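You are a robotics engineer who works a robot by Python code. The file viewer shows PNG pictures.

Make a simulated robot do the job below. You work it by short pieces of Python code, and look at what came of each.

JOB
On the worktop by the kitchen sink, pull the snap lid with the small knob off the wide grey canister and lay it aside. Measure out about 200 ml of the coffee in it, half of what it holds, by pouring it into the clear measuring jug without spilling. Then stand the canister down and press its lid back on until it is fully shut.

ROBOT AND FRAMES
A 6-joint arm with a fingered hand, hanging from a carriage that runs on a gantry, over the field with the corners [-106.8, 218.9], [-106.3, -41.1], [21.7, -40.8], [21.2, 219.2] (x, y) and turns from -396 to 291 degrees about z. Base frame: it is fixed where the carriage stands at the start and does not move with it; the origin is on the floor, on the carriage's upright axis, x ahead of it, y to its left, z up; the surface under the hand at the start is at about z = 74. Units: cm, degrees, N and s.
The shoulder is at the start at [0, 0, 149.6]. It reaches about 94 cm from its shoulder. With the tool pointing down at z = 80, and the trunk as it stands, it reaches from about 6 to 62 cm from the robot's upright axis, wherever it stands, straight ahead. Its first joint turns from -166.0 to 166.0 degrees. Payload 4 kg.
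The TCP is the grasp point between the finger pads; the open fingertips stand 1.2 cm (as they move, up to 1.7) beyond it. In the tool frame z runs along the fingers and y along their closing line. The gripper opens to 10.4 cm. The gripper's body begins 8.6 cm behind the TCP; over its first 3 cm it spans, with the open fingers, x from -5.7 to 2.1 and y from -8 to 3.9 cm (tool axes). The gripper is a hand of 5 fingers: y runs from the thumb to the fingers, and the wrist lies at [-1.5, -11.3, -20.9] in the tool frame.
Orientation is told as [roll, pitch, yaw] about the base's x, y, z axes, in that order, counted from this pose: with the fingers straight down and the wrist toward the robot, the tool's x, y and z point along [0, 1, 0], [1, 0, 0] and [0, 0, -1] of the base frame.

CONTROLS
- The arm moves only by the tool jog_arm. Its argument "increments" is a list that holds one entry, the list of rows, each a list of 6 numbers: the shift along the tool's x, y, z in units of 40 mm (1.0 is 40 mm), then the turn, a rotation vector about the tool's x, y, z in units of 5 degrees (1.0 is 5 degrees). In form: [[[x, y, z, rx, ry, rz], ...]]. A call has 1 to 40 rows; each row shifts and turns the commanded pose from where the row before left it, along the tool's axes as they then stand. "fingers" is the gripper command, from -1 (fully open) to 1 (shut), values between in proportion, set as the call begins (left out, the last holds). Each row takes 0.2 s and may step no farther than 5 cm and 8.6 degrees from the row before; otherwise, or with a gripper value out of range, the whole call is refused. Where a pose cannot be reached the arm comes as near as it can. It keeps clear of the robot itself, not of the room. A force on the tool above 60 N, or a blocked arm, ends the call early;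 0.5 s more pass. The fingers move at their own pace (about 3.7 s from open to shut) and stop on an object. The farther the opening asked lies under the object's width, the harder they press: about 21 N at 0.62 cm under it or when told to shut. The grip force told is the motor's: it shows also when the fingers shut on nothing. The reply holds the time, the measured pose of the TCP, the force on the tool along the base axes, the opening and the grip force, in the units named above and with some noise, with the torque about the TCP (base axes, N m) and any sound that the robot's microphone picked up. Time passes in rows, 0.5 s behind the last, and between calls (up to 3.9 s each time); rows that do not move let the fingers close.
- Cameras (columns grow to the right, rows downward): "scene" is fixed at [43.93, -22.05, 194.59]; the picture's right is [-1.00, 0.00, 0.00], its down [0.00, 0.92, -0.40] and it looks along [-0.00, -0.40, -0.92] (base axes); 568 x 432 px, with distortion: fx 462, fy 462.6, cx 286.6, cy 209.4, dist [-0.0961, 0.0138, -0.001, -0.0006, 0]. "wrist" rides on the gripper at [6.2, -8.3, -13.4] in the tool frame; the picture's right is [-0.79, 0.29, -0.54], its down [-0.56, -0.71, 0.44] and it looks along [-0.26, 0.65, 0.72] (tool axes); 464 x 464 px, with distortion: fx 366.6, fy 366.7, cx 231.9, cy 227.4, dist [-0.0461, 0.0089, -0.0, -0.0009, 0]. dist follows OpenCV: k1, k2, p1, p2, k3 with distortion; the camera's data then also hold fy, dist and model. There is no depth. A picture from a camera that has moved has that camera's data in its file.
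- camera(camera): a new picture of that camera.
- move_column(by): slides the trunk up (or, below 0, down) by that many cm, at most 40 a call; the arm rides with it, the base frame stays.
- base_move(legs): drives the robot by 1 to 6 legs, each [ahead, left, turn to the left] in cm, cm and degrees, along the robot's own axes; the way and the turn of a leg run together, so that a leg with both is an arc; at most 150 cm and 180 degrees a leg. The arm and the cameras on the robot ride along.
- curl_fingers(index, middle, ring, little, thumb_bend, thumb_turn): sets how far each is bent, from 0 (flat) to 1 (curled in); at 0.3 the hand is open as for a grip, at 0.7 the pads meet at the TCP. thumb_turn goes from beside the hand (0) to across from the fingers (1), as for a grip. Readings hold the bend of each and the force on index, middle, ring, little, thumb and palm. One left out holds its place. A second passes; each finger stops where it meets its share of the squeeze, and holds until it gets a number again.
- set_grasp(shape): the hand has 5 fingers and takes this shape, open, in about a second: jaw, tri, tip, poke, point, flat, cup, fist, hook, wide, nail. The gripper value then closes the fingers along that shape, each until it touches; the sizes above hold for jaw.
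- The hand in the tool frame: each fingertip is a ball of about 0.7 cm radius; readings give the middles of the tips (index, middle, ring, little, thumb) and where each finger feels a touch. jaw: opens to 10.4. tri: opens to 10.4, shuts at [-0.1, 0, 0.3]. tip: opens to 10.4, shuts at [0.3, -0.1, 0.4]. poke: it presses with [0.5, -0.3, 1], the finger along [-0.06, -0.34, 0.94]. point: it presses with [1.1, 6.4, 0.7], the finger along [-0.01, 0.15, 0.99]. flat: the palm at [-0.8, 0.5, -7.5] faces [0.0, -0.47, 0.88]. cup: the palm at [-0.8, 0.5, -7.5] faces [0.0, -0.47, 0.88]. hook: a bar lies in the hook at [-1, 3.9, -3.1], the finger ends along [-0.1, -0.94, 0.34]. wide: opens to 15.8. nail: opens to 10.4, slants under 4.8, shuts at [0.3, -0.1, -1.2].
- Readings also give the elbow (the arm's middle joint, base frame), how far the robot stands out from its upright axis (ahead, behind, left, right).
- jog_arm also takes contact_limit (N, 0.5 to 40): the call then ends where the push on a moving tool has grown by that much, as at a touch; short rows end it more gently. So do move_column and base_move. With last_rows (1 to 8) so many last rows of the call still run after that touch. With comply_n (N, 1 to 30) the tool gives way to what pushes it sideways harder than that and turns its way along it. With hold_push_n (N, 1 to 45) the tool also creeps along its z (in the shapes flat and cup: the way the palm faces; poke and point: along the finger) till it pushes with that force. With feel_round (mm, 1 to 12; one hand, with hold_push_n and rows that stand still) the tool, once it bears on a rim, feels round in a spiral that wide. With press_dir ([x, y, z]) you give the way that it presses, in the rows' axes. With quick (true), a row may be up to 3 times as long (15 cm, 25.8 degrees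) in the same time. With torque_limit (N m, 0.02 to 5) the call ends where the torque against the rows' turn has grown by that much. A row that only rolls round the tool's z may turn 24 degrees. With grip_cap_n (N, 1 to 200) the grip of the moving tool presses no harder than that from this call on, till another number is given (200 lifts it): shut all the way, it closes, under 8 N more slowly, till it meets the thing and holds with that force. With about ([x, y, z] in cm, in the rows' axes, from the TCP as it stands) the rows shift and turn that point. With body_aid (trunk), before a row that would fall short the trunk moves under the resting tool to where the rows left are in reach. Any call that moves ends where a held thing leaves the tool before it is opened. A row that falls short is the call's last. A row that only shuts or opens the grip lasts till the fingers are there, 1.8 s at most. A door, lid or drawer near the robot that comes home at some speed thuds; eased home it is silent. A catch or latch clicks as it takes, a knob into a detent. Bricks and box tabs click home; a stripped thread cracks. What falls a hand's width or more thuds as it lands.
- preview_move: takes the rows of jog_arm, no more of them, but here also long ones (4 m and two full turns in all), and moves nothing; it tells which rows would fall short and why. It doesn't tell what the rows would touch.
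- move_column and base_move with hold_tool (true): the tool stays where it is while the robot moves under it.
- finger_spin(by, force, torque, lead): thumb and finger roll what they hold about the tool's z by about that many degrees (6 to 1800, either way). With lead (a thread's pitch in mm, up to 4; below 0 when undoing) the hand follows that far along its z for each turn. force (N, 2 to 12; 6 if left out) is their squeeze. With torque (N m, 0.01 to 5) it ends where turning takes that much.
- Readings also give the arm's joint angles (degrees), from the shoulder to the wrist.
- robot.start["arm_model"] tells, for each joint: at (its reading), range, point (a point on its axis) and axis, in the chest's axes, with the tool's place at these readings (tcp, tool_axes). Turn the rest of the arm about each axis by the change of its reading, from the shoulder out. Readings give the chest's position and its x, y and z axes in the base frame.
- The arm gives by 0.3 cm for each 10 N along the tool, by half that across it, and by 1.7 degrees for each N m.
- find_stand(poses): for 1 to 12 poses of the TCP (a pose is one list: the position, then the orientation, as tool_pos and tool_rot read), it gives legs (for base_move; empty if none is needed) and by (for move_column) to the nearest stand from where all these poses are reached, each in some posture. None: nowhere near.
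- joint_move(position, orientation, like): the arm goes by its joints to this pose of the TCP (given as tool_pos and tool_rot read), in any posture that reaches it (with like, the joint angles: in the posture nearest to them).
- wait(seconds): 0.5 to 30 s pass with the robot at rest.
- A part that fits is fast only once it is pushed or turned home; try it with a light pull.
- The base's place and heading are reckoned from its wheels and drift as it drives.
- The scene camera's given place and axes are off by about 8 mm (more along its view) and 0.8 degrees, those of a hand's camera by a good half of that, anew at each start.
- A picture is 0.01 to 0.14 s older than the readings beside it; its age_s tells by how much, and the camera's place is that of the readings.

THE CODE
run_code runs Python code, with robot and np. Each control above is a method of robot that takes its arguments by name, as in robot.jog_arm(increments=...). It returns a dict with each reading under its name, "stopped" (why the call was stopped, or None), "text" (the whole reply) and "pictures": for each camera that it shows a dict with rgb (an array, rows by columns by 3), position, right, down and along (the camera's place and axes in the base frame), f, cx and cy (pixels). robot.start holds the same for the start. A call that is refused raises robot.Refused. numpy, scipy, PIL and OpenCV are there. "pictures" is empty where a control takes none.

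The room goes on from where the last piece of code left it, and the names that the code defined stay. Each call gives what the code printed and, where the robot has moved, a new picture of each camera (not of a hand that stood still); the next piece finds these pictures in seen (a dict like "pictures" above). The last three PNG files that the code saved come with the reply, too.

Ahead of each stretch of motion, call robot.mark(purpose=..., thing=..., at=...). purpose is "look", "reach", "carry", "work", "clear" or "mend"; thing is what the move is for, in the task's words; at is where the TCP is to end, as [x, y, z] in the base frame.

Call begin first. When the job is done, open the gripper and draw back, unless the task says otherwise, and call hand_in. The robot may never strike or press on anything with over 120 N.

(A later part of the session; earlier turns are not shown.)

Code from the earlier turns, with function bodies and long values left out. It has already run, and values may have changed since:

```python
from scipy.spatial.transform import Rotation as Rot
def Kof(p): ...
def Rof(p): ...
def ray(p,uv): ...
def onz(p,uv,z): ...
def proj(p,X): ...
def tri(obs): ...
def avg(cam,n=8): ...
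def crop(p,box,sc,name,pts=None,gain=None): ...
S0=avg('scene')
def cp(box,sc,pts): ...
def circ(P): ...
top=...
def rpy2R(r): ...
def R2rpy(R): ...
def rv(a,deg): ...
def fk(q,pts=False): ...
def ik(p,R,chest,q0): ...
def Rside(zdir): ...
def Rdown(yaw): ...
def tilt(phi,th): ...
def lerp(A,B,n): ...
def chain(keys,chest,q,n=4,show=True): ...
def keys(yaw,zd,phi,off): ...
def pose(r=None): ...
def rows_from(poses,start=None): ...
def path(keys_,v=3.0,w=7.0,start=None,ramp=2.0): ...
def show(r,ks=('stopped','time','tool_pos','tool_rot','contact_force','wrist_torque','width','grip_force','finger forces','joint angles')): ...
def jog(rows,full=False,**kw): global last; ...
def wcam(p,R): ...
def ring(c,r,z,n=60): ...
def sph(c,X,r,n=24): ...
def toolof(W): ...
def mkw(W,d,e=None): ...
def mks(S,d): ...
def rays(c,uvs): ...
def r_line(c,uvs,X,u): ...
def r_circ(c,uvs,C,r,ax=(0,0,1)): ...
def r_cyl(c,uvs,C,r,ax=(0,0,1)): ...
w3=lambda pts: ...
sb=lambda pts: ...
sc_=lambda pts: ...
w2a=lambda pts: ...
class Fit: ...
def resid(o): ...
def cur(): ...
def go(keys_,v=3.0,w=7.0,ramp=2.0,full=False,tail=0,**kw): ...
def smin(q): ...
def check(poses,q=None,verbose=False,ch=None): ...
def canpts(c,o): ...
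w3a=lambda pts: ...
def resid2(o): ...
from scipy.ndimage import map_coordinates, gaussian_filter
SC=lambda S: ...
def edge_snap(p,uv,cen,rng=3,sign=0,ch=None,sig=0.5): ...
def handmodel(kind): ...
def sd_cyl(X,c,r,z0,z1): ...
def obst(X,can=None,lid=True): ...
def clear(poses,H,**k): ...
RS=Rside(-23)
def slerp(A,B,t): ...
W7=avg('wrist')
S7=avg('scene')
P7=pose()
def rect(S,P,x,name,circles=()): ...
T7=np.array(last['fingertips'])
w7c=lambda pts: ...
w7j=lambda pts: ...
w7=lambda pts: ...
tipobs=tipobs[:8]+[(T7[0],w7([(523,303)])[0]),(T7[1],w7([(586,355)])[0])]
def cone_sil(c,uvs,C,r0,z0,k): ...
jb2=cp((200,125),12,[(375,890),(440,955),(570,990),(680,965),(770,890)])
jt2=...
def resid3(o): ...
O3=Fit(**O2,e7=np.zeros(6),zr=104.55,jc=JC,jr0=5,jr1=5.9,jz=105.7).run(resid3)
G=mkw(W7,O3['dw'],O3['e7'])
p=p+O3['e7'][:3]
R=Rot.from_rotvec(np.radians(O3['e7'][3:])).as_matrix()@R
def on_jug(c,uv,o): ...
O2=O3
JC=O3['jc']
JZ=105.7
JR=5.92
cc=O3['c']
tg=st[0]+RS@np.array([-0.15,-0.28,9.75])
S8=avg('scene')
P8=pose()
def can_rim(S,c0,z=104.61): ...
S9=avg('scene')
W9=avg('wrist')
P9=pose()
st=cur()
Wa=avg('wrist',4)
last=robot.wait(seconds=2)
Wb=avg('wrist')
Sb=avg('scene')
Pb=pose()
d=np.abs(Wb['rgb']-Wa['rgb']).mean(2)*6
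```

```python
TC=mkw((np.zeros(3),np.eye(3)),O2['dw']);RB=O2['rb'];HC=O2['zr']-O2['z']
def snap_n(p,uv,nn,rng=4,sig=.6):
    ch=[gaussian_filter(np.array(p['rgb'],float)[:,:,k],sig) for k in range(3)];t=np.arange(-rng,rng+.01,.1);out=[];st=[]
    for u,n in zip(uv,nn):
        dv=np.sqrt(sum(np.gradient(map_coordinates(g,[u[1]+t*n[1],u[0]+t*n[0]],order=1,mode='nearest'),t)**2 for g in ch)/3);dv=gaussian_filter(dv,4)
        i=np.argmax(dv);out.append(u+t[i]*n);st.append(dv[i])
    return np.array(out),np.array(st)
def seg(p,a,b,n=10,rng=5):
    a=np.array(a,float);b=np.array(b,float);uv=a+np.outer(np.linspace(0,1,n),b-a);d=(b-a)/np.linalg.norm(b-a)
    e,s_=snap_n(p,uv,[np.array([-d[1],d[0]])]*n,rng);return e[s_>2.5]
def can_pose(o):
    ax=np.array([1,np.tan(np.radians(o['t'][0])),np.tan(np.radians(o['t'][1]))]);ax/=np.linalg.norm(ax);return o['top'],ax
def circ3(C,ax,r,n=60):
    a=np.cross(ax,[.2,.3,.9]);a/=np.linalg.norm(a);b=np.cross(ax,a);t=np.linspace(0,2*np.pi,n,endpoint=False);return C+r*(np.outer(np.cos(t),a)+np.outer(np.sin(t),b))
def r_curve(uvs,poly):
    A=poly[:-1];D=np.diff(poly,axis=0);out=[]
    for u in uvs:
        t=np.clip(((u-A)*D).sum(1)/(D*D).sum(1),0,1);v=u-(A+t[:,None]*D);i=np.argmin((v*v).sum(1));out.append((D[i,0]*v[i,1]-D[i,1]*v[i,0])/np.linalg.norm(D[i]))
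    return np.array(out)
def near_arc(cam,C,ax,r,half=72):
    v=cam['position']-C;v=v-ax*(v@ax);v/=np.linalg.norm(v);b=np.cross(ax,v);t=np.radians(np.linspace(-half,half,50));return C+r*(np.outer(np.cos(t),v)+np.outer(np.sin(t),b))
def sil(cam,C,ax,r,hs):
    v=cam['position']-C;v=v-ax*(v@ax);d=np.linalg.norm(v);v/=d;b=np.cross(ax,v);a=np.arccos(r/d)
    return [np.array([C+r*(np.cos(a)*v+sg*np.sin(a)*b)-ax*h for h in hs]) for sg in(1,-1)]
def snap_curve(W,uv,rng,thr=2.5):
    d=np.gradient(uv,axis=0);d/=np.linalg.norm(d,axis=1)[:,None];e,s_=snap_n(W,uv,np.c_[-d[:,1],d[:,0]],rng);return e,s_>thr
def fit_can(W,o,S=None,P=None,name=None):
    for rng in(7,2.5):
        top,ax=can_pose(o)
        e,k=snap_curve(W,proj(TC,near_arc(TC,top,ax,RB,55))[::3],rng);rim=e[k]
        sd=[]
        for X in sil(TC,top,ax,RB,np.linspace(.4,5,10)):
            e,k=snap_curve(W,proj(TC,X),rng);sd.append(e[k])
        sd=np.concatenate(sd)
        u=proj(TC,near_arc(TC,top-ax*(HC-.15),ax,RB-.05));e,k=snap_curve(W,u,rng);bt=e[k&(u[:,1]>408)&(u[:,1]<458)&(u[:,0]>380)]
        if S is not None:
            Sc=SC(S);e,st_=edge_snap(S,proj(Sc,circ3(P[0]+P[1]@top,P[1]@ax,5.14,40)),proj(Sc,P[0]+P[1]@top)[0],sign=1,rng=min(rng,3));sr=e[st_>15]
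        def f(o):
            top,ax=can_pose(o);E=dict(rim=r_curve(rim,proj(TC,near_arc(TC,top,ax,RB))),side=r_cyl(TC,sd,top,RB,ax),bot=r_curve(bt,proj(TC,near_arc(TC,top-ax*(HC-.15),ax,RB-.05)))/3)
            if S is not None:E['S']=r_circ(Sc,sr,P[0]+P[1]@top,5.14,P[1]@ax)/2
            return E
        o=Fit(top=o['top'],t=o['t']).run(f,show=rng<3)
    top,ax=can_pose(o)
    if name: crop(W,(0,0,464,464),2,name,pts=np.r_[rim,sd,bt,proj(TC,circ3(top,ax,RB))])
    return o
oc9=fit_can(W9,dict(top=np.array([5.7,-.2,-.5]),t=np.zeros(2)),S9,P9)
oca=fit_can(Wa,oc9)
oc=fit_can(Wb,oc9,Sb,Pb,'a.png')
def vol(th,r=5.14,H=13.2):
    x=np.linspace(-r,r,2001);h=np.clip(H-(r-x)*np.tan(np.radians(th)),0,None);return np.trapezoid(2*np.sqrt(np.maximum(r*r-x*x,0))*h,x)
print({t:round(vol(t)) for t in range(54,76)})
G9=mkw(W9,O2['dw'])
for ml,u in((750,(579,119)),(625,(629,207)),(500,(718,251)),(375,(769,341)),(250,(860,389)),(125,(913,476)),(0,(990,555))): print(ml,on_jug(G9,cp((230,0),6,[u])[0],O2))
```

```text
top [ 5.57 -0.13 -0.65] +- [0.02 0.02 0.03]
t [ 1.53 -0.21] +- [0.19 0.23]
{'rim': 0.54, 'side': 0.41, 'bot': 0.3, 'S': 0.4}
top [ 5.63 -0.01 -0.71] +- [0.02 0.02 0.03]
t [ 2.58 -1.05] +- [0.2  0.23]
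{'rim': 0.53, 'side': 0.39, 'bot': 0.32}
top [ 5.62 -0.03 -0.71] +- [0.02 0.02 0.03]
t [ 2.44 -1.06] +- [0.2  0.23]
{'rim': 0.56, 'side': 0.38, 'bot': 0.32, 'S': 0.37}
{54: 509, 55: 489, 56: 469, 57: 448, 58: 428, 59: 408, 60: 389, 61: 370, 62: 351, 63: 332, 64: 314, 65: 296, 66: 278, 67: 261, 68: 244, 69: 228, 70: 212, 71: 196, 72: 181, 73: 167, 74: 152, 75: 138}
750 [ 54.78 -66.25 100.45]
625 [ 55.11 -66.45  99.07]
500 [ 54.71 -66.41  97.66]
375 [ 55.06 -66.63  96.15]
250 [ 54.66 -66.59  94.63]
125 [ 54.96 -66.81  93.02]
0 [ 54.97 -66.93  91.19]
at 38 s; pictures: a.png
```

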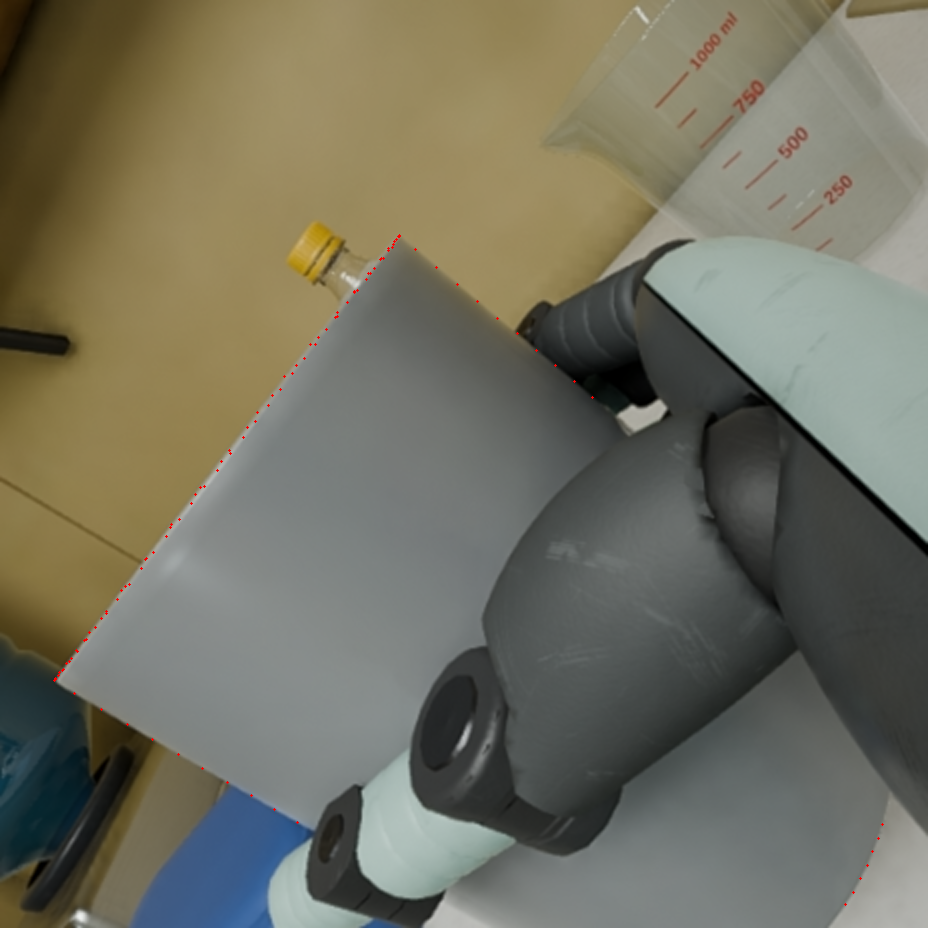

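```python
def align(a,b):
    v=np.cross(a,b);n=np.linalg.norm(v);return np.eye(3) if n<1e-9 else Rot.from_rotvec(v/n*np.arctan2(n,a@b)).as_matrix()
EZ=np.array([0,0,1.])
def pourpose(th,d,zl,o,phi=32,off=53):
    top,ax=can_pose(o);Ru=Rside(phi-off);Ru=align(Ru@ax,EZ)@Ru
    u=np.array([np.cos(np.radians(phi)),np.sin(np.radians(phi)),0]);lip=top+Ru.T@u*RB
    R=tilt(phi,th)@Ru;return np.r_[JC,zl]-u*d-R@lip,R
def canmodel(o):
    top,ax=can_pose(o);X=np.concatenate([circ3(top-ax*h,ax,RB,72) for h in np.linspace(0,HC,28)]);return np.c_[X,np.zeros(len(X))]
HG=handmodel('jaw');HG=np.r_[HG,[[.4,-6.4,0,.85],[.4,-6.05,-1.9,1.05],[.3,-5.5,-3.4,.95],[.3,-4.8,-5.1,1.3]]]
CM=canmodel(oc)
for th in(30,40,50,56,60,65,71,75):
    for d in (2.4,):
        for zl in np.arange(107,122,.25):
            P=[pourpose(th,d,zl,oc)];a=clear(P,HG);b=clear(P,CM)
            if min(min(a.values()),min(b.values()))>=1.2: print(th,d,zl,P[0][0],a,b);break
def state(P,o):
    top,ax=can_pose(o);a=P[1]@ax;th=np.degrees(np.arccos(a[2]));dn=-EZ+a*a[2];dn/=np.linalg.norm(dn);lip=P[0]+P[1]@top+dn*RB
    return dict(tilt=round(float(th),2),phi=round(float(np.degrees(np.arctan2(a[1],a[0]))),1),lip=lip-np.r_[JC,JZ])
```

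```text
30 2.4 114.25 [ 45.28 -77.24 111.94] {'top': 17.2, 'jug': 2.7, 'handle': 2.7, 'bottle': 21.7, 'lid': 18.6} {'top': 11.3, 'jug': 1.2, 'handle': 1.7, 'bottle': 17.4, 'lid': 17.5}
40 2.4 112.0 [ 45.04 -77.39 110.99] {'top': 15.6, 'jug': 1.3, 'handle': 1.2, 'bottle': 22.3, 'lid': 17.5} {'top': 10.4, 'jug': 1.4, 'handle': 2.0, 'bottle': 17.2, 'lid': 18.3}
50 2.4 111.25 [ 44.99 -77.43 111.56] {'top': 15.6, 'jug': 1.6, 'handle': 1.3, 'bottle': 22.8, 'lid': 17.8} {'top': 11.4, 'jug': 2.0, 'handle': 2.6, 'bottle': 17.1, 'lid': 19.3}
56 2.4 110.75 [ 45.05 -77.39 111.85] {'top': 15.6, 'jug': 1.8, 'handle': 1.3, 'bottle': 23.1, 'lid': 17.9} {'top': 12.0, 'jug': 2.2, 'handle': 2.9, 'bottle': 17.0, 'lid': 19.6}
60 2.4 110.25 [ 45.13 -77.34 111.88] {'top': 15.4, 'jug': 1.8, 'handle': 1.2, 'bottle': 22.8, 'lid': 17.9} {'top': 12.3, 'jug': 2.2, 'handle': 2.9, 'bottle': 16.9, 'lid': 19.6}
65 2.4 109.75 [ 45.27 -77.25 112.02] {'top': 15.4, 'jug': 1.9, 'handle': 1.2, 'bottle': 22.3, 'lid': 17.9} {'top': 12.8, 'jug': 2.2, 'handle': 2.9, 'bottle': 16.8, 'lid': 19.5}
71 2.4 109.25 [ 45.51 -77.1  112.26] {'top': 15.4, 'jug': 2.1, 'handle': 1.3, 'bottle': 21.6, 'lid': 18.1} {'top': 13.6, 'jug': 2.2, 'handle': 2.9, 'bottle': 16.6, 'lid': 19.2}
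75 2.4 108.75 [ 45.7  -76.98 112.24] {'top': 15.3, 'jug': 2.1, 'handle': 1.3, 'bottle': 21.1, 'lid': 18.0} {'top': 14.0, 'jug': 2.0, 'handle': 2.7, 'bottle': 16.4, 'lid': 18.7}
at 38 s; pictures: none, as the robot has not moved
```

```python
ZL=lambda th:np.interp(th,[40,50,60,71,75],[112.2,111.4,110.4,109.3,108.9])
PP=lambda th,o:pourpose(th,2.3,ZL(th),o)
st=cur()
ks=[([63.5,-52,112.5],PP(0,oc)[1]),([53,-66,117],PP(8,oc)[1]),([46,-75.8,114.6],PP(33,oc)[1]),PP(50,oc)]
ps=path(ks,v=2.2,w=3.5,start=st,ramp=4);a=clear(ps,HG);b=clear(ps,CM);c=check(ps);print(len(ps),a,b,c)
assert min(min(a.values()),min(b.values()))>1.1 and c['err']<.05 and len(ps)<=37
robot.mark(purpose='carry',thing='grey canister',at=[float(v) for v in PP(50,oc)[0]])
r=go(ks,v=2.2,w=3.5,ramp=4,tail=3,full=True)
Wc=avg('wrist');Sc_=avg('scene');Pc=pose()
oc2=fit_can(Wc,oc);print(state(Pc,oc2),state(toolof(Wc),oc2),state(PP(50,oc),oc))
top,ax=can_pose(oc2)
crop(Sc_,(190,80,400,260),6,'a.png',pts=np.r_[proj(SC(Sc_),ring(JC,JR,JZ)),proj(SC(Sc_),circ3(Pc[0]+Pc[1]@top,Pc[1]@ax,RB))])
crop(Wc,(0,0,464,464),2,'b.png',pts=proj(mkw(Wc,O2['dw']),ring(JC,JR,JZ)))
```

```text
31 {'top': 5.9, 'jug': 1.7, 'handle': 1.4, 'bottle': 15.1, 'lid': 7.6} {'top': 4.3, 'jug': 0.3, 'handle': 0.5, 'bottle': 13.5, 'lid': 9.2} {'err': 0.0, 'marg': 47.0, 'dq': 4.3, 'smin': 8.5, 'q': array([ 83.65,  28.42,   0.  ,  58.57, -26.17,   3.09,  36.08])}
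Traceback (most recent call last):
  File "code31", line 7, in <module>
    assert min(min(a.values()),min(b.values()))>1.1 and c['err']<.05 and len(ps)<=37
           ^^^^^^^^^^^^^^^^^^^^^^^^^^^^^^^^^^^^^^^^^^^^^^^^^^^^^^^^^^^^^^^^^^^^^^^^^
AssertionError
at 38 s; pictures: none, as the robot has not moved
```

```python
ks=[([63.5,-52,113.5],PP(0,oc)[1]),([53,-66,118],PP(10,oc)[1]),([45.6,-76.4,115.6],PP(38,oc)[1]),PP(50,oc)]
ps=path(ks,v=2.2,w=3.5,start=st,ramp=4);a=clear(ps,HG);b=clear(ps,CM);c=check(ps);print(len(ps),a,b,c)
assert min(a.values())>1.1 and min(b.values())>1.7 and c['err']<.05 and len(ps)<=37
robot.mark(purpose='carry',thing='grey canister',at=[float(v) for v in PP(50,oc)[0]])
r=go(ks,v=2.2,w=3.5,ramp=4,tail=3,full=True)
Wc=avg('wrist');Sc_=avg('scene');Pc=pose()
oc2=fit_can(Wc,oc);print(state(Pc,oc2),state(toolof(Wc),oc2),state(PP(50,oc),oc))
top,ax=can_pose(oc2)
crop(Sc_,(190,80,400,260),6,'a.png',pts=np.r_[proj(SC(Sc_),ring(JC,JR,JZ)),proj(SC(Sc_),circ3(Pc[0]+Pc[1]@top,Pc[1]@ax,RB))])
crop(Wc,(0,0,464,464),2,'b.png',pts=proj(mkw(Wc,O2['dw']),ring(JC,JR,JZ)))
```

```text
30 {'top': 5.9, 'jug': 1.7, 'handle': 1.4, 'bottle': 15.1, 'lid': 7.6} {'top': 4.4, 'jug': 1.6, 'handle': 1.8, 'bottle': 13.5, 'lid': 9.3} {'err': 0.0, 'marg': 47.0, 'dq': 4.5, 'smin': 8.5, 'q': array([ 83.65,  28.42,   0.  ,  58.57, -26.17,   3.09,  36.08])}
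Traceback (most recent call last):
  File "code32", line 4, in <module>
    assert min(a.values())>1.1 and min(b.values())>1.7 and c['err']<.05 and len(ps)<=37
           ^^^^^^^^^^^^^^^^^^^^^^^^^^^^^^^^^^^^^^^^^^^^^^^^^^^^^^^^^^^^^^^^^^^^^^^^^^^^
AssertionError
at 38 s; pictures: none, as the robot has not moved
```

```python
ks=[([63.5,-52,114.3],PP(0,oc)[1]),([53,-66,118.5],PP(10,oc)[1]),([45.6,-76.4,115.8],PP(38,oc)[1]),PP(50,oc)]
ps=path(ks,v=2.2,w=3.5,start=st,ramp=4);a=clear(ps,HG);b=clear(ps,CM);c=check(ps);print(len(ps),a,b,c)
assert min(a.values())>1.1 and min(b.values())>1.7 and c['err']<.05 and len(ps)<=37
robot.mark(purpose='carry',thing='grey canister',at=[float(v) for v in PP(50,oc)[0]])
r=go(ks,v=2.2,w=3.5,ramp=4,tail=3,full=True)
Wc=avg('wrist');Sc_=avg('scene');Pc=pose()
oc2=fit_can(Wc,oc);print(state(Pc,oc2),state(toolof(Wc),oc2),state(PP(50,oc),oc))
top,ax=can_pose(oc2)
crop(Sc_,(190,80,400,260),6,'a.png',pts=np.r_[proj(SC(Sc_),ring(JC,JR,JZ)),proj(SC(Sc_),circ3(Pc[0]+Pc[1]@top,Pc[1]@ax,RB))])
crop(Wc,(0,0,464,464),2,'b.png',pts=proj(mkw(Wc,O2['dw']),ring(JC,JR,JZ)))
```

```text
31 {'top': 5.9, 'jug': 1.7, 'handle': 1.4, 'bottle': 15.2, 'lid': 7.6} {'top': 4.3, 'jug': 2.0, 'handle': 2.1, 'bottle': 13.6, 'lid': 9.5} {'err': 0.0, 'marg': 46.9, 'dq': 4.5, 'smin': 8.5, 'q': array([ 83.65,  28.42,   0.  ,  58.57, -26.17,   3.09,  36.08])}
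time: 45.1
tool_pos: [45.22, -77.54, 111.42]
tool_rot: [52.7, -39.4, -96.6]
contact_force: [-0.4, -1.0, -5.8]
mean force: [-0.06, -0.02, -6.0]
wrist_torque: [0.07, -0.13, -0.06]
width: 9.84
grip_force: 21.0
shape: wide
bend: [0.32, 0.33, 0.33, 0.29, 0.35, 0.95]
finger forces: [23.5, 14.3, 2.0, 7.5, 50.0, 0.0]
fingertips: [[1.04, 5.86, 0.24], [-0.99, 5.44, 0.44], [-3.13, 5.56, -0.07], [-5.47, 5.57, -1.88], [0.4, -6.2, 0.1]]
touch: [[1.18, 5.33, -1.37], [-0.91, 4.99, 0.47], [-3.0, 5.02, 0.04], [-5.24, 4.14, -3.36], [0.39, -5.13, -2.12]]
joint angles: [83.9, 29.1, 0.0, 57.0, -26.8, 3.9, 36.2]
elbow: [22.83, -28.71, 119.01]
joints allow a turn about the tool's z of: [120.0, -20.0]
trunk travel left (down, up): [-53.1, 6.7]
robot x, y, heading: [20.39, -7.4, -0.2]
stands out: [30.5, 9.4, 9.4, 76.8]
chest position: [20.37, -7.43, 150.12]
chest axes: [[1.0, 0.0, -0.0001], [0.0, 1.0, 0.0004], [0.0001, -0.0004, 1.0]]
top [ 5.67  0.14 -0.76] +- [0.02 0.02 0.03]
t [ 2.68 -1.27] +- [0.19 0.23]
{'rim': 0.57, 'side': 0.48, 'bot': 0.21}
{'tilt': 49.17, 'phi': 32.4, 'lip': array([-1.82, -1.41,  5.66])} {'tilt': 49.15, 'phi': 32.6, 'lip': array([-1.7 , -1.43,  5.77])} {'tilt': 50.0, 'phi': 32.0, 'lip': array([-1.95, -1.22,  5.7 ])}
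at 46 s; pictures: scene, wrist, a.png, b.png
```

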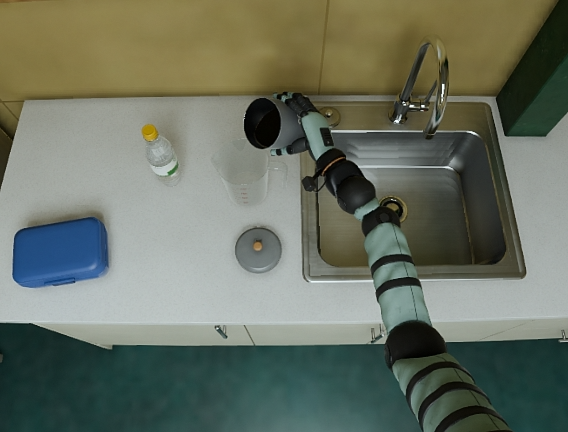

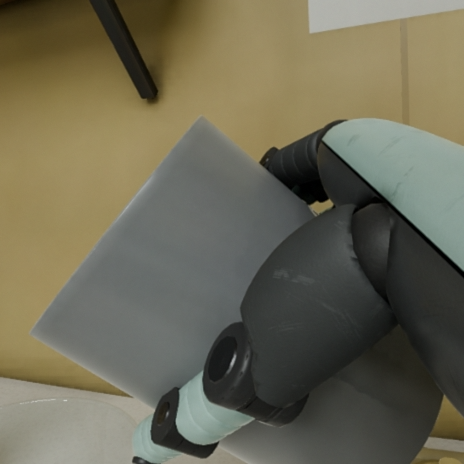

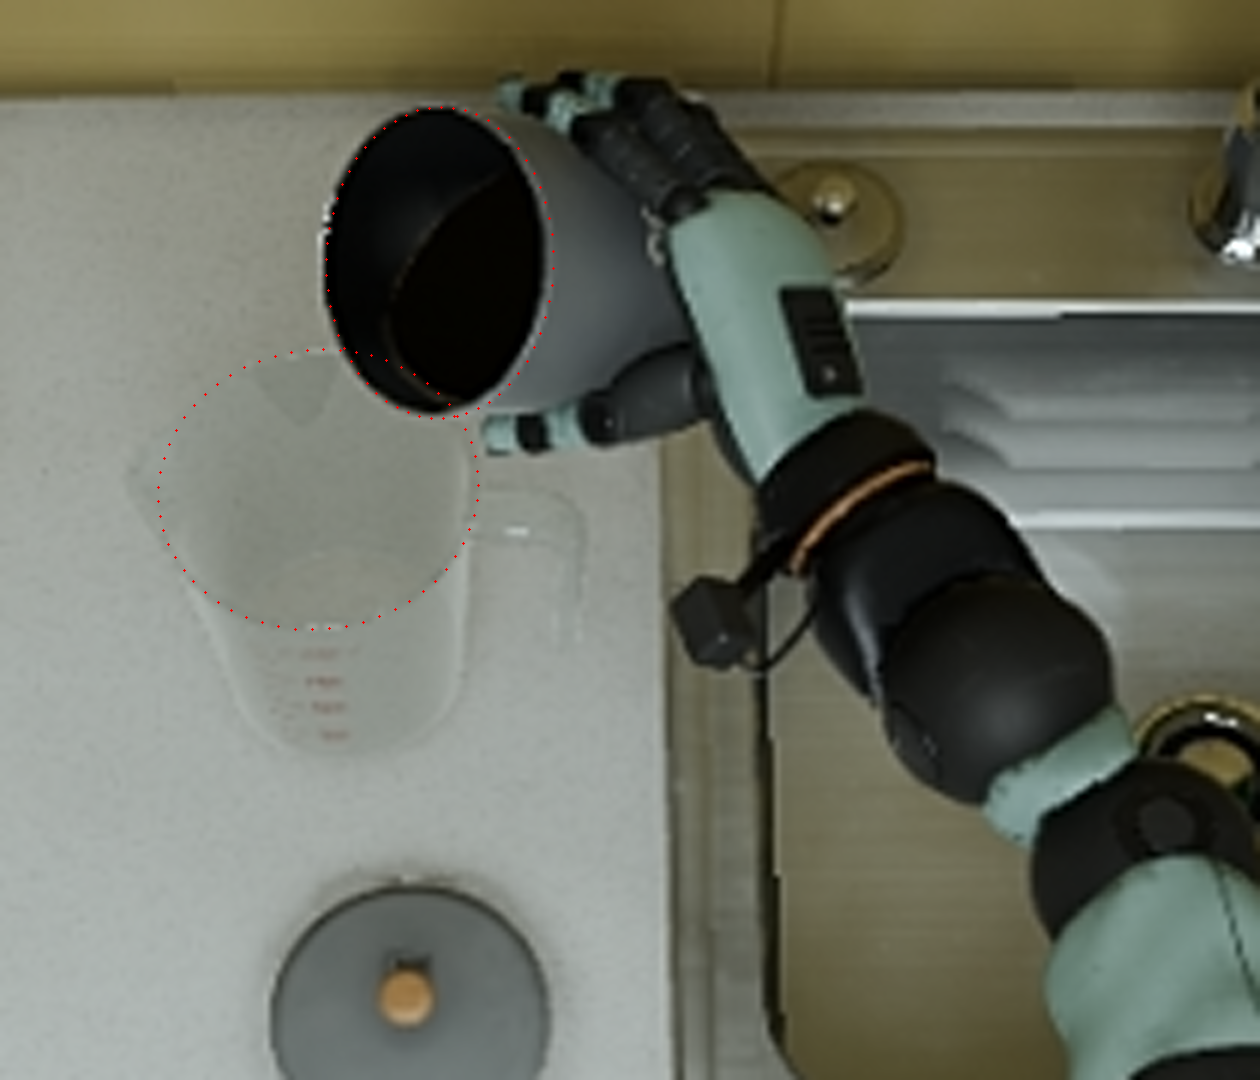

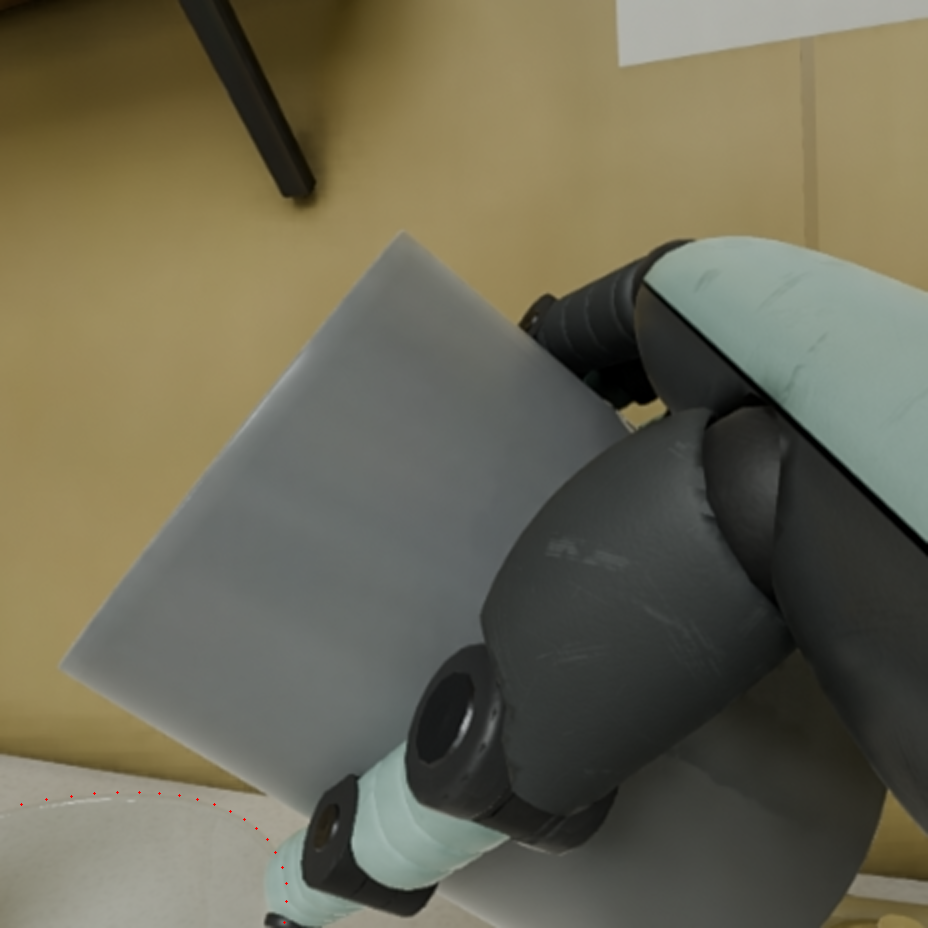

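```python
Sj0=Sc_
robot.mark(purpose='work',thing='coffee poured from the canister into the measuring jug',at=[float(v) for v in PP(70.8,oc2)[0]])
st=cur();st=((st[0]+Pc[0])/2,st[1])
ths=np.r_[[49.8,51,52.6,54.2,55.7,57,58,58.8],np.arange(59.4,68.1,.45)]
P_0=PP(49.2,oc2);dp=st[0]-P_0[0];dR=st[1]@P_0[1].T
ps=[]
for i,t in enumerate(ths):
    p,R=PP(t,oc2);k=max(0,1-(i+1)/6);ps.append((p+dp*k,slerp(np.eye(3),dR,k)@R))
rows=rows_from(ps,st);print(len(rows),robot.preview_move(increments=[rows])['text'][:30])
r=jog(rows,full=True)
Sd0=robot.camera(camera='scene')['pictures']['scene'];Wd0=robot.camera(camera='wrist')['pictures']['wrist']
last=robot.wait(seconds=1.5);print(last['mean force'],last.get('heard'))
Wd=avg('wrist');Sd=avg('scene');Pd=pose()
oc3=fit_can(Wd,oc2);print(state(Pd,oc3),state(toolof(Wd),oc3))
crop(Sd0,(200,85,330,225),8,'a.png');crop(Wd0,(0,0,464,464),2,'b.png');crop(Sd,(200,85,330,225),8,'c.png')
```

```text
28 every row is in reach
fingerti
time: 51.6
tool_pos: [45.36, -77.09, 112.11]
tool_rot: [29.8, -49.2, -80.9]
contact_force: [0.4, 0.8, -5.9]
wrist_torque: [0.07, -0.08, 0.02]
width: 9.84
grip_force: 21.3
shape: wide
bend: [0.32, 0.33, 0.33, 0.29, 0.35, 0.95]
finger forces: [23.4, 14.1, 2.0, 6.9, 49.8, 0.0]
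fingertips: [[1.04, 5.86, 0.24], [-0.99, 5.44, 0.44], [-3.13, 5.56, -0.07], [-5.47, 5.57, -1.88], [0.43, -6.05, 0.11]]
touch: [[1.22, 5.36, -1.37], [-1.02, 4.98, 0.42], [-2.96, 5.09, -0.01], [-5.32, 4.13, -3.42], [0.53, -5.03, -2.13]]
joint angles: [82.4, 26.9, 0.0, 64.0, -24.8, -0.6, 19.3]
elbow: [23.2, -27.18, 118.17]
joints allow a turn about the tool's z of: [130.0, -30.0]
trunk travel left (down, up): [-53.1, 6.7]
robot x, y, heading: [20.39, -7.4, -0.2]
stands out: [30.5, 9.4, 9.4, 75.9]
chest position: [20.37, -7.43, 150.12]
chest axes: [[1.0, 0.0, -0.0001], [0.0, 1.0, 0.0005], [0.0001, -0.0005, 1.0]]
[-0.02, 0.02, -4.92] None
top [ 5.71  0.14 -0.79] +- [0.02 0.02 0.03]
t [ 2.69 -1.54] +- [0.19 0.22]
{'rim': 0.55, 'side': 0.4, 'bot': 0.1}
{'tilt': 67.92, 'phi': 32.1, 'lip': array([-1.99, -1.19,  3.93])} {'tilt': 67.93, 'phi': 32.0, 'lip': array([-1.93, -1.38,  4.02])}
at 54 s; pictures: scene, wrist, a.png, b.png, c.png
```

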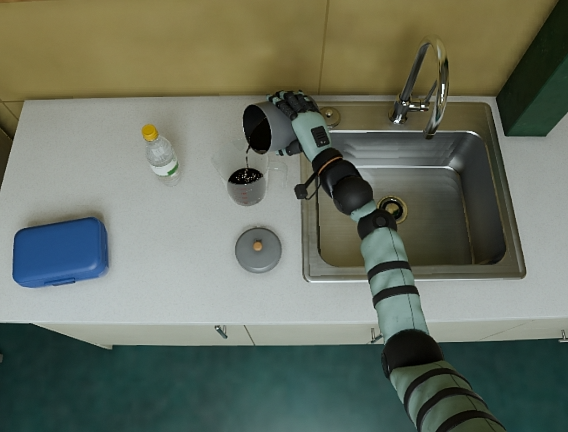

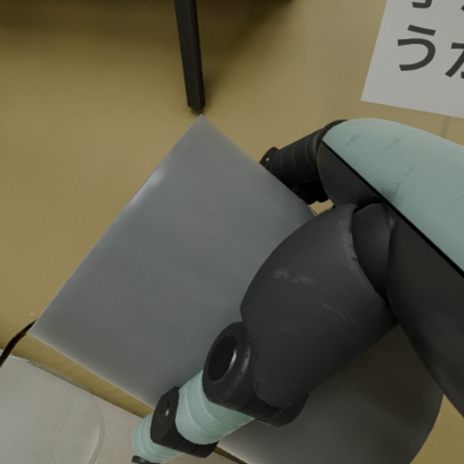

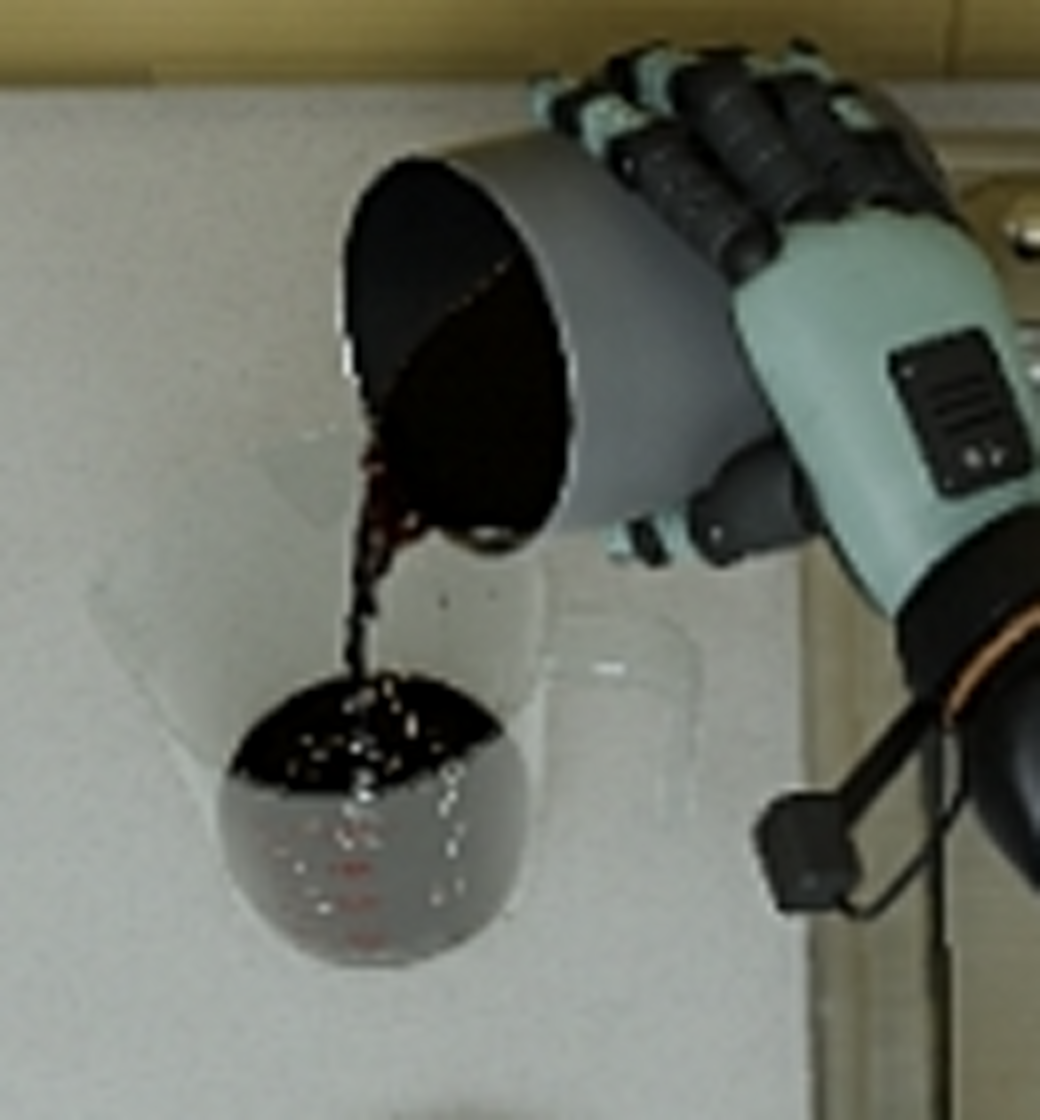

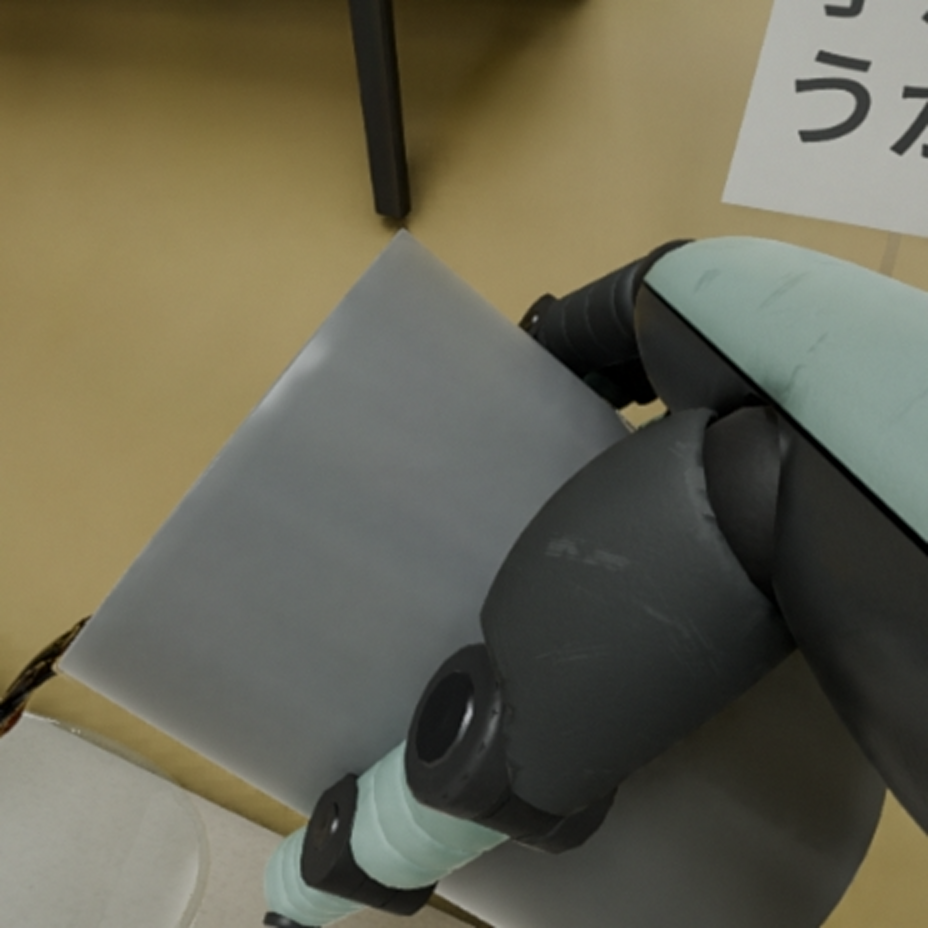

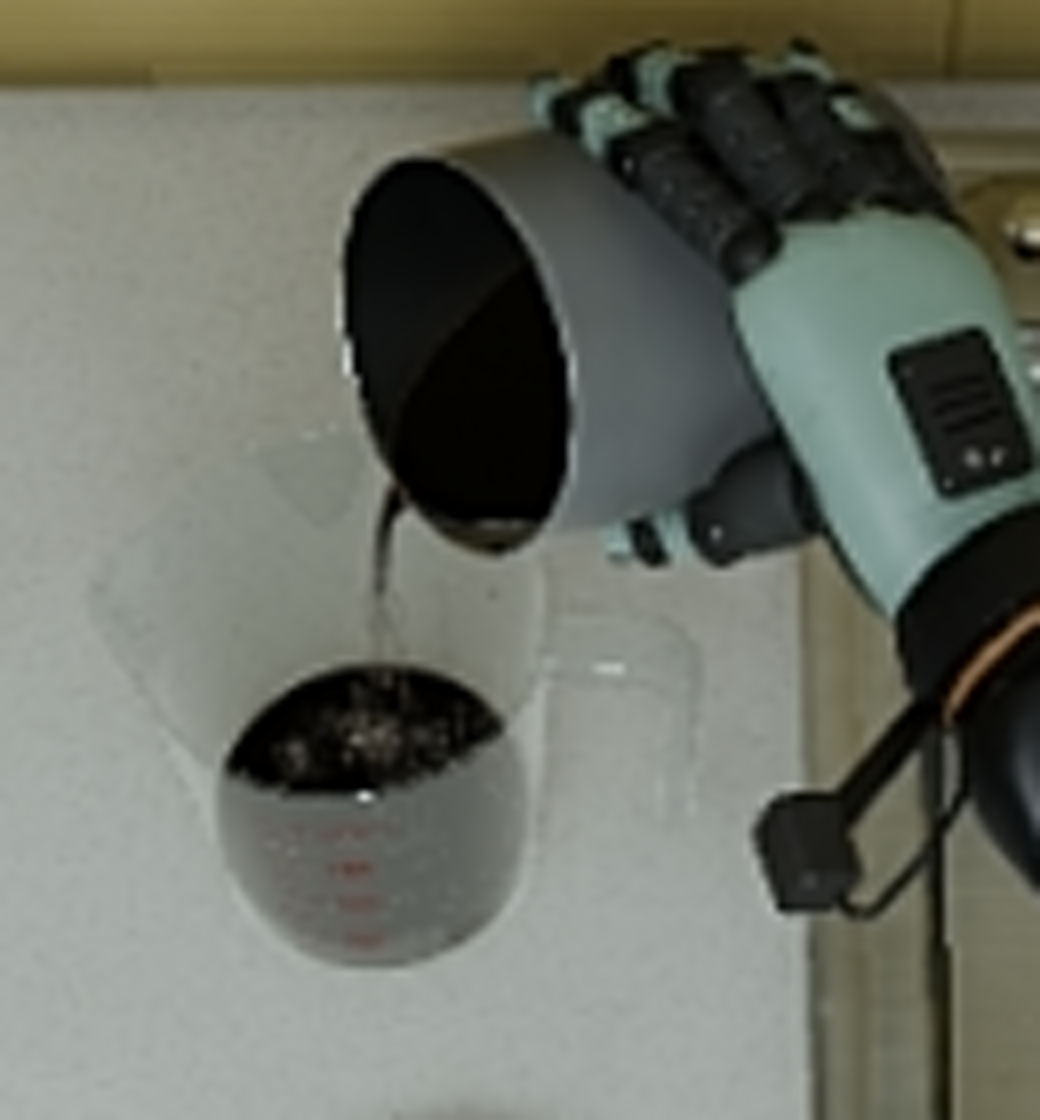

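```python
KJ=(O2['jr1']-O2['jr0'])/(O2['jz']-O2['z']);JB=91.35
def level(S,h0=1.8,name=None):
    c=SC(S);o=dict(c=JC.copy(),r=4.85,h=h0)
    lin=(np.array(S['rgb'],float).mean(2)/255)**2.2*255
    for it in range(2):
        a=np.radians(np.arange(0,360,5.));D=np.c_[np.cos(a),np.sin(a)]
        vd=(o['c']-c['position'][:2]);vd/=np.linalg.norm(vd);far=D@vd>.62;near=D@vd<-.2;mid=(D@vd>0)&(D@vd<.25)
        cen=proj(c,np.r_[o['c'],JB+1])[0]
        top=np.c_[o['c']+D*(o['r']+KJ*o['h']),np.full(len(a),JB+o['h'])];bt=np.c_[o['c']+D*o['r'],np.full(len(a),JB)]
        e1,_=edge_snap(S,proj(c,top[far|mid]),cen,rng=2,sign=1,ch=lin);e2,_=edge_snap(S,proj(c,bt[near]),cen,rng=2,sign=1,ch=lin)
        o=Fit(**o).run(lambda o:dict(a=r_circ(c,e1,np.r_[o['c'],JB+o['h']],o['r']+KJ*o['h'])/.2,b=r_circ(c,e2,np.r_[o['c'],JB],o['r'])/.2),show=False)
    if name: crop(S,(215,150,280,215),14,name,pts=np.r_[e1,e2])
    return {k:np.round(v,2) for k,v in o.items()},round(float(np.interp(o['h'],[0,1.69,3.30,4.83],[0,125,250,375])))
Se=avg('scene',4)
print(level(Sd0),level(Sd),level(Se,name='a.png'),sep='\n')
print(400-vol(67.92))
crop(Se,(200,85,330,225),8,'c.png')
```

```text
({'c': array([ 53.23, -71.67]), 'r': np.float64(4.66), 'h': np.float64(1.85)}, 138)
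({'c': array([ 53.21, -71.61]), 'r': np.float64(4.62), 'h': np.float64(2.44)}, 183)
({'c': array([ 53.2 , -71.63]), 'r': np.float64(4.64), 'h': np.float64(2.59)}, 195)
154.2939978480014
at 58 s; pictures: a.png, c.png
```

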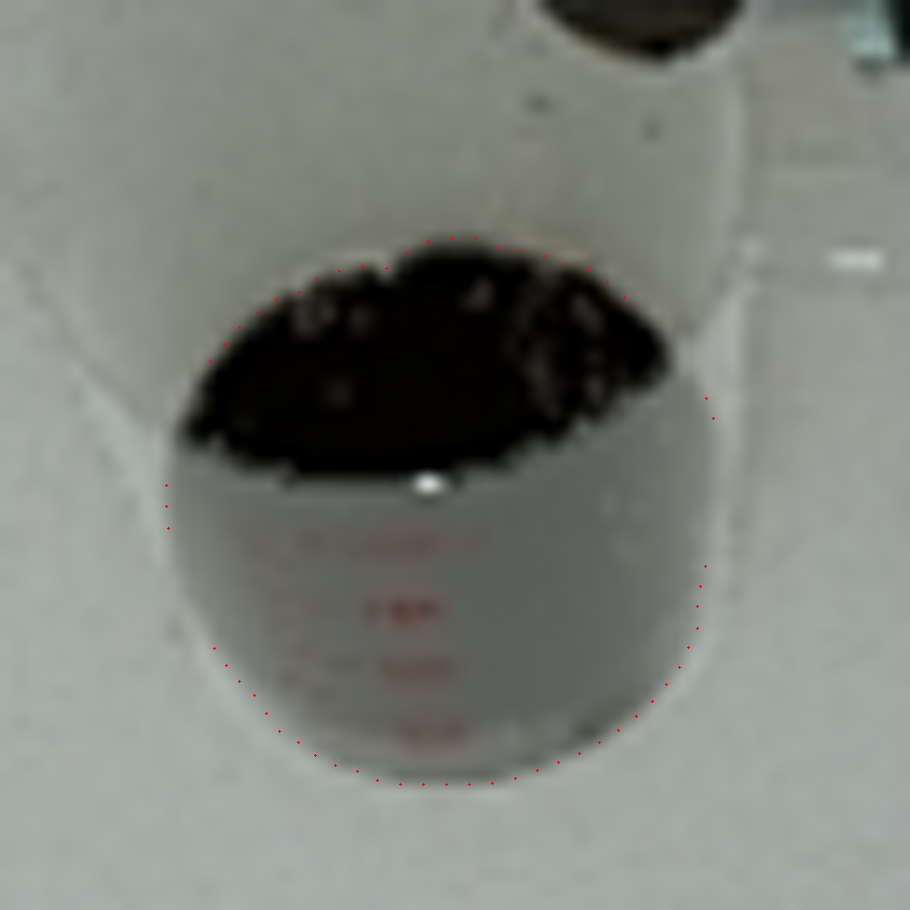

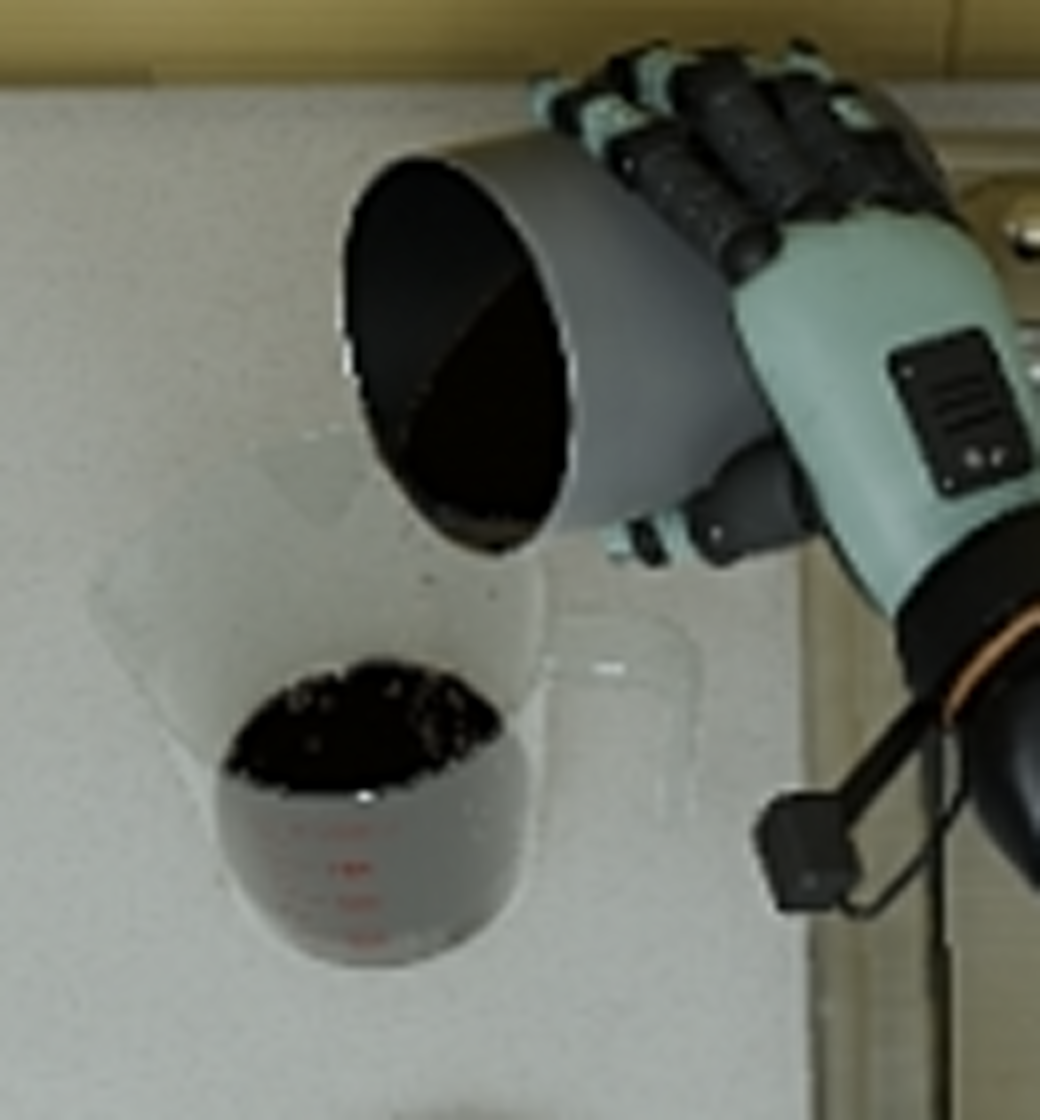

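```python
last=robot.wait(seconds=4);print(last['text'])
We=avg('wrist');Se=avg('scene',12);Pe=pose()
oc4=fit_can(We,oc3);print(state(Pe,oc4),level(Se))
c=SC(Se)
crop(Se,(215,150,280,215),16,'a.png',gain=(60,130))
crop(Se,(215,150,280,215),16,'b.png',pts=np.r_[proj(c,ring([53.2,-71.6],4.92,93.04,90)),proj(c,ring([53.2,-71.6],5.02,94.65,90))])
```

```text
time: 65.9
tool_pos: [45.36, -77.09, 112.11]
tool_rot: [29.9, -49.2, -81.0]
contact_force: [0.6, 0.1, -4.6]
mean force: [0.01, -0.03, -4.63]
wrist_torque: [0.01, -0.11, 0.03]
width: 9.84
grip_force: 20.9
shape: wide
bend: [0.32, 0.33, 0.33, 0.29, 0.35, 0.95]
finger forces: [23.6, 14.3, 2.0, 7.1, 49.7, 0.0]
fingertips: [[1.04, 5.86, 0.24], [-0.99, 5.44, 0.44], [-3.13, 5.56, -0.07], [-5.47, 5.57, -1.88], [0.43, -6.05, 0.11]]
touch: [[1.24, 5.27, -1.4], [-1.0, 5.0, 0.37], [-3.06, 4.97, -0.04], [-5.33, 4.1, -3.38], [0.47, -5.15, -2.15]]
joint angles: [82.4, 26.9, 0.0, 64.0, -24.8, -0.7, 19.3]
elbow: [23.2, -27.18, 118.17]
trunk travel left (down, up): [-53.1, 6.7]
robot x, y, heading: [20.39, -7.4, -0.2]
stands out: [30.5, 9.4, 9.4, 75.9]
chest position: [20.37, -7.44, 150.12]
chest axes: [[1.0, 0.0, -0.0001], [0.0, 1.0, 0.0004], [0.0001, -0.0004, 1.0]]
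top [ 5.7   0.14 -0.78] +- [0.02 0.02 0.03]
t [ 2.62 -1.38] +- [0.19 0.22]
{'rim': 0.55, 'side': 0.38, 'bot': 0.22}
{'tilt': 68.07, 'phi': 32.0, 'lip': array([-2.  , -1.22,  3.92])} ({'c': array([ 53.18, -71.58]), 'r': np.float64(4.59), 'h': np.float64(2.93)}, 221)
at 66 s; pictures: scene, wrist, a.png, b.png
```

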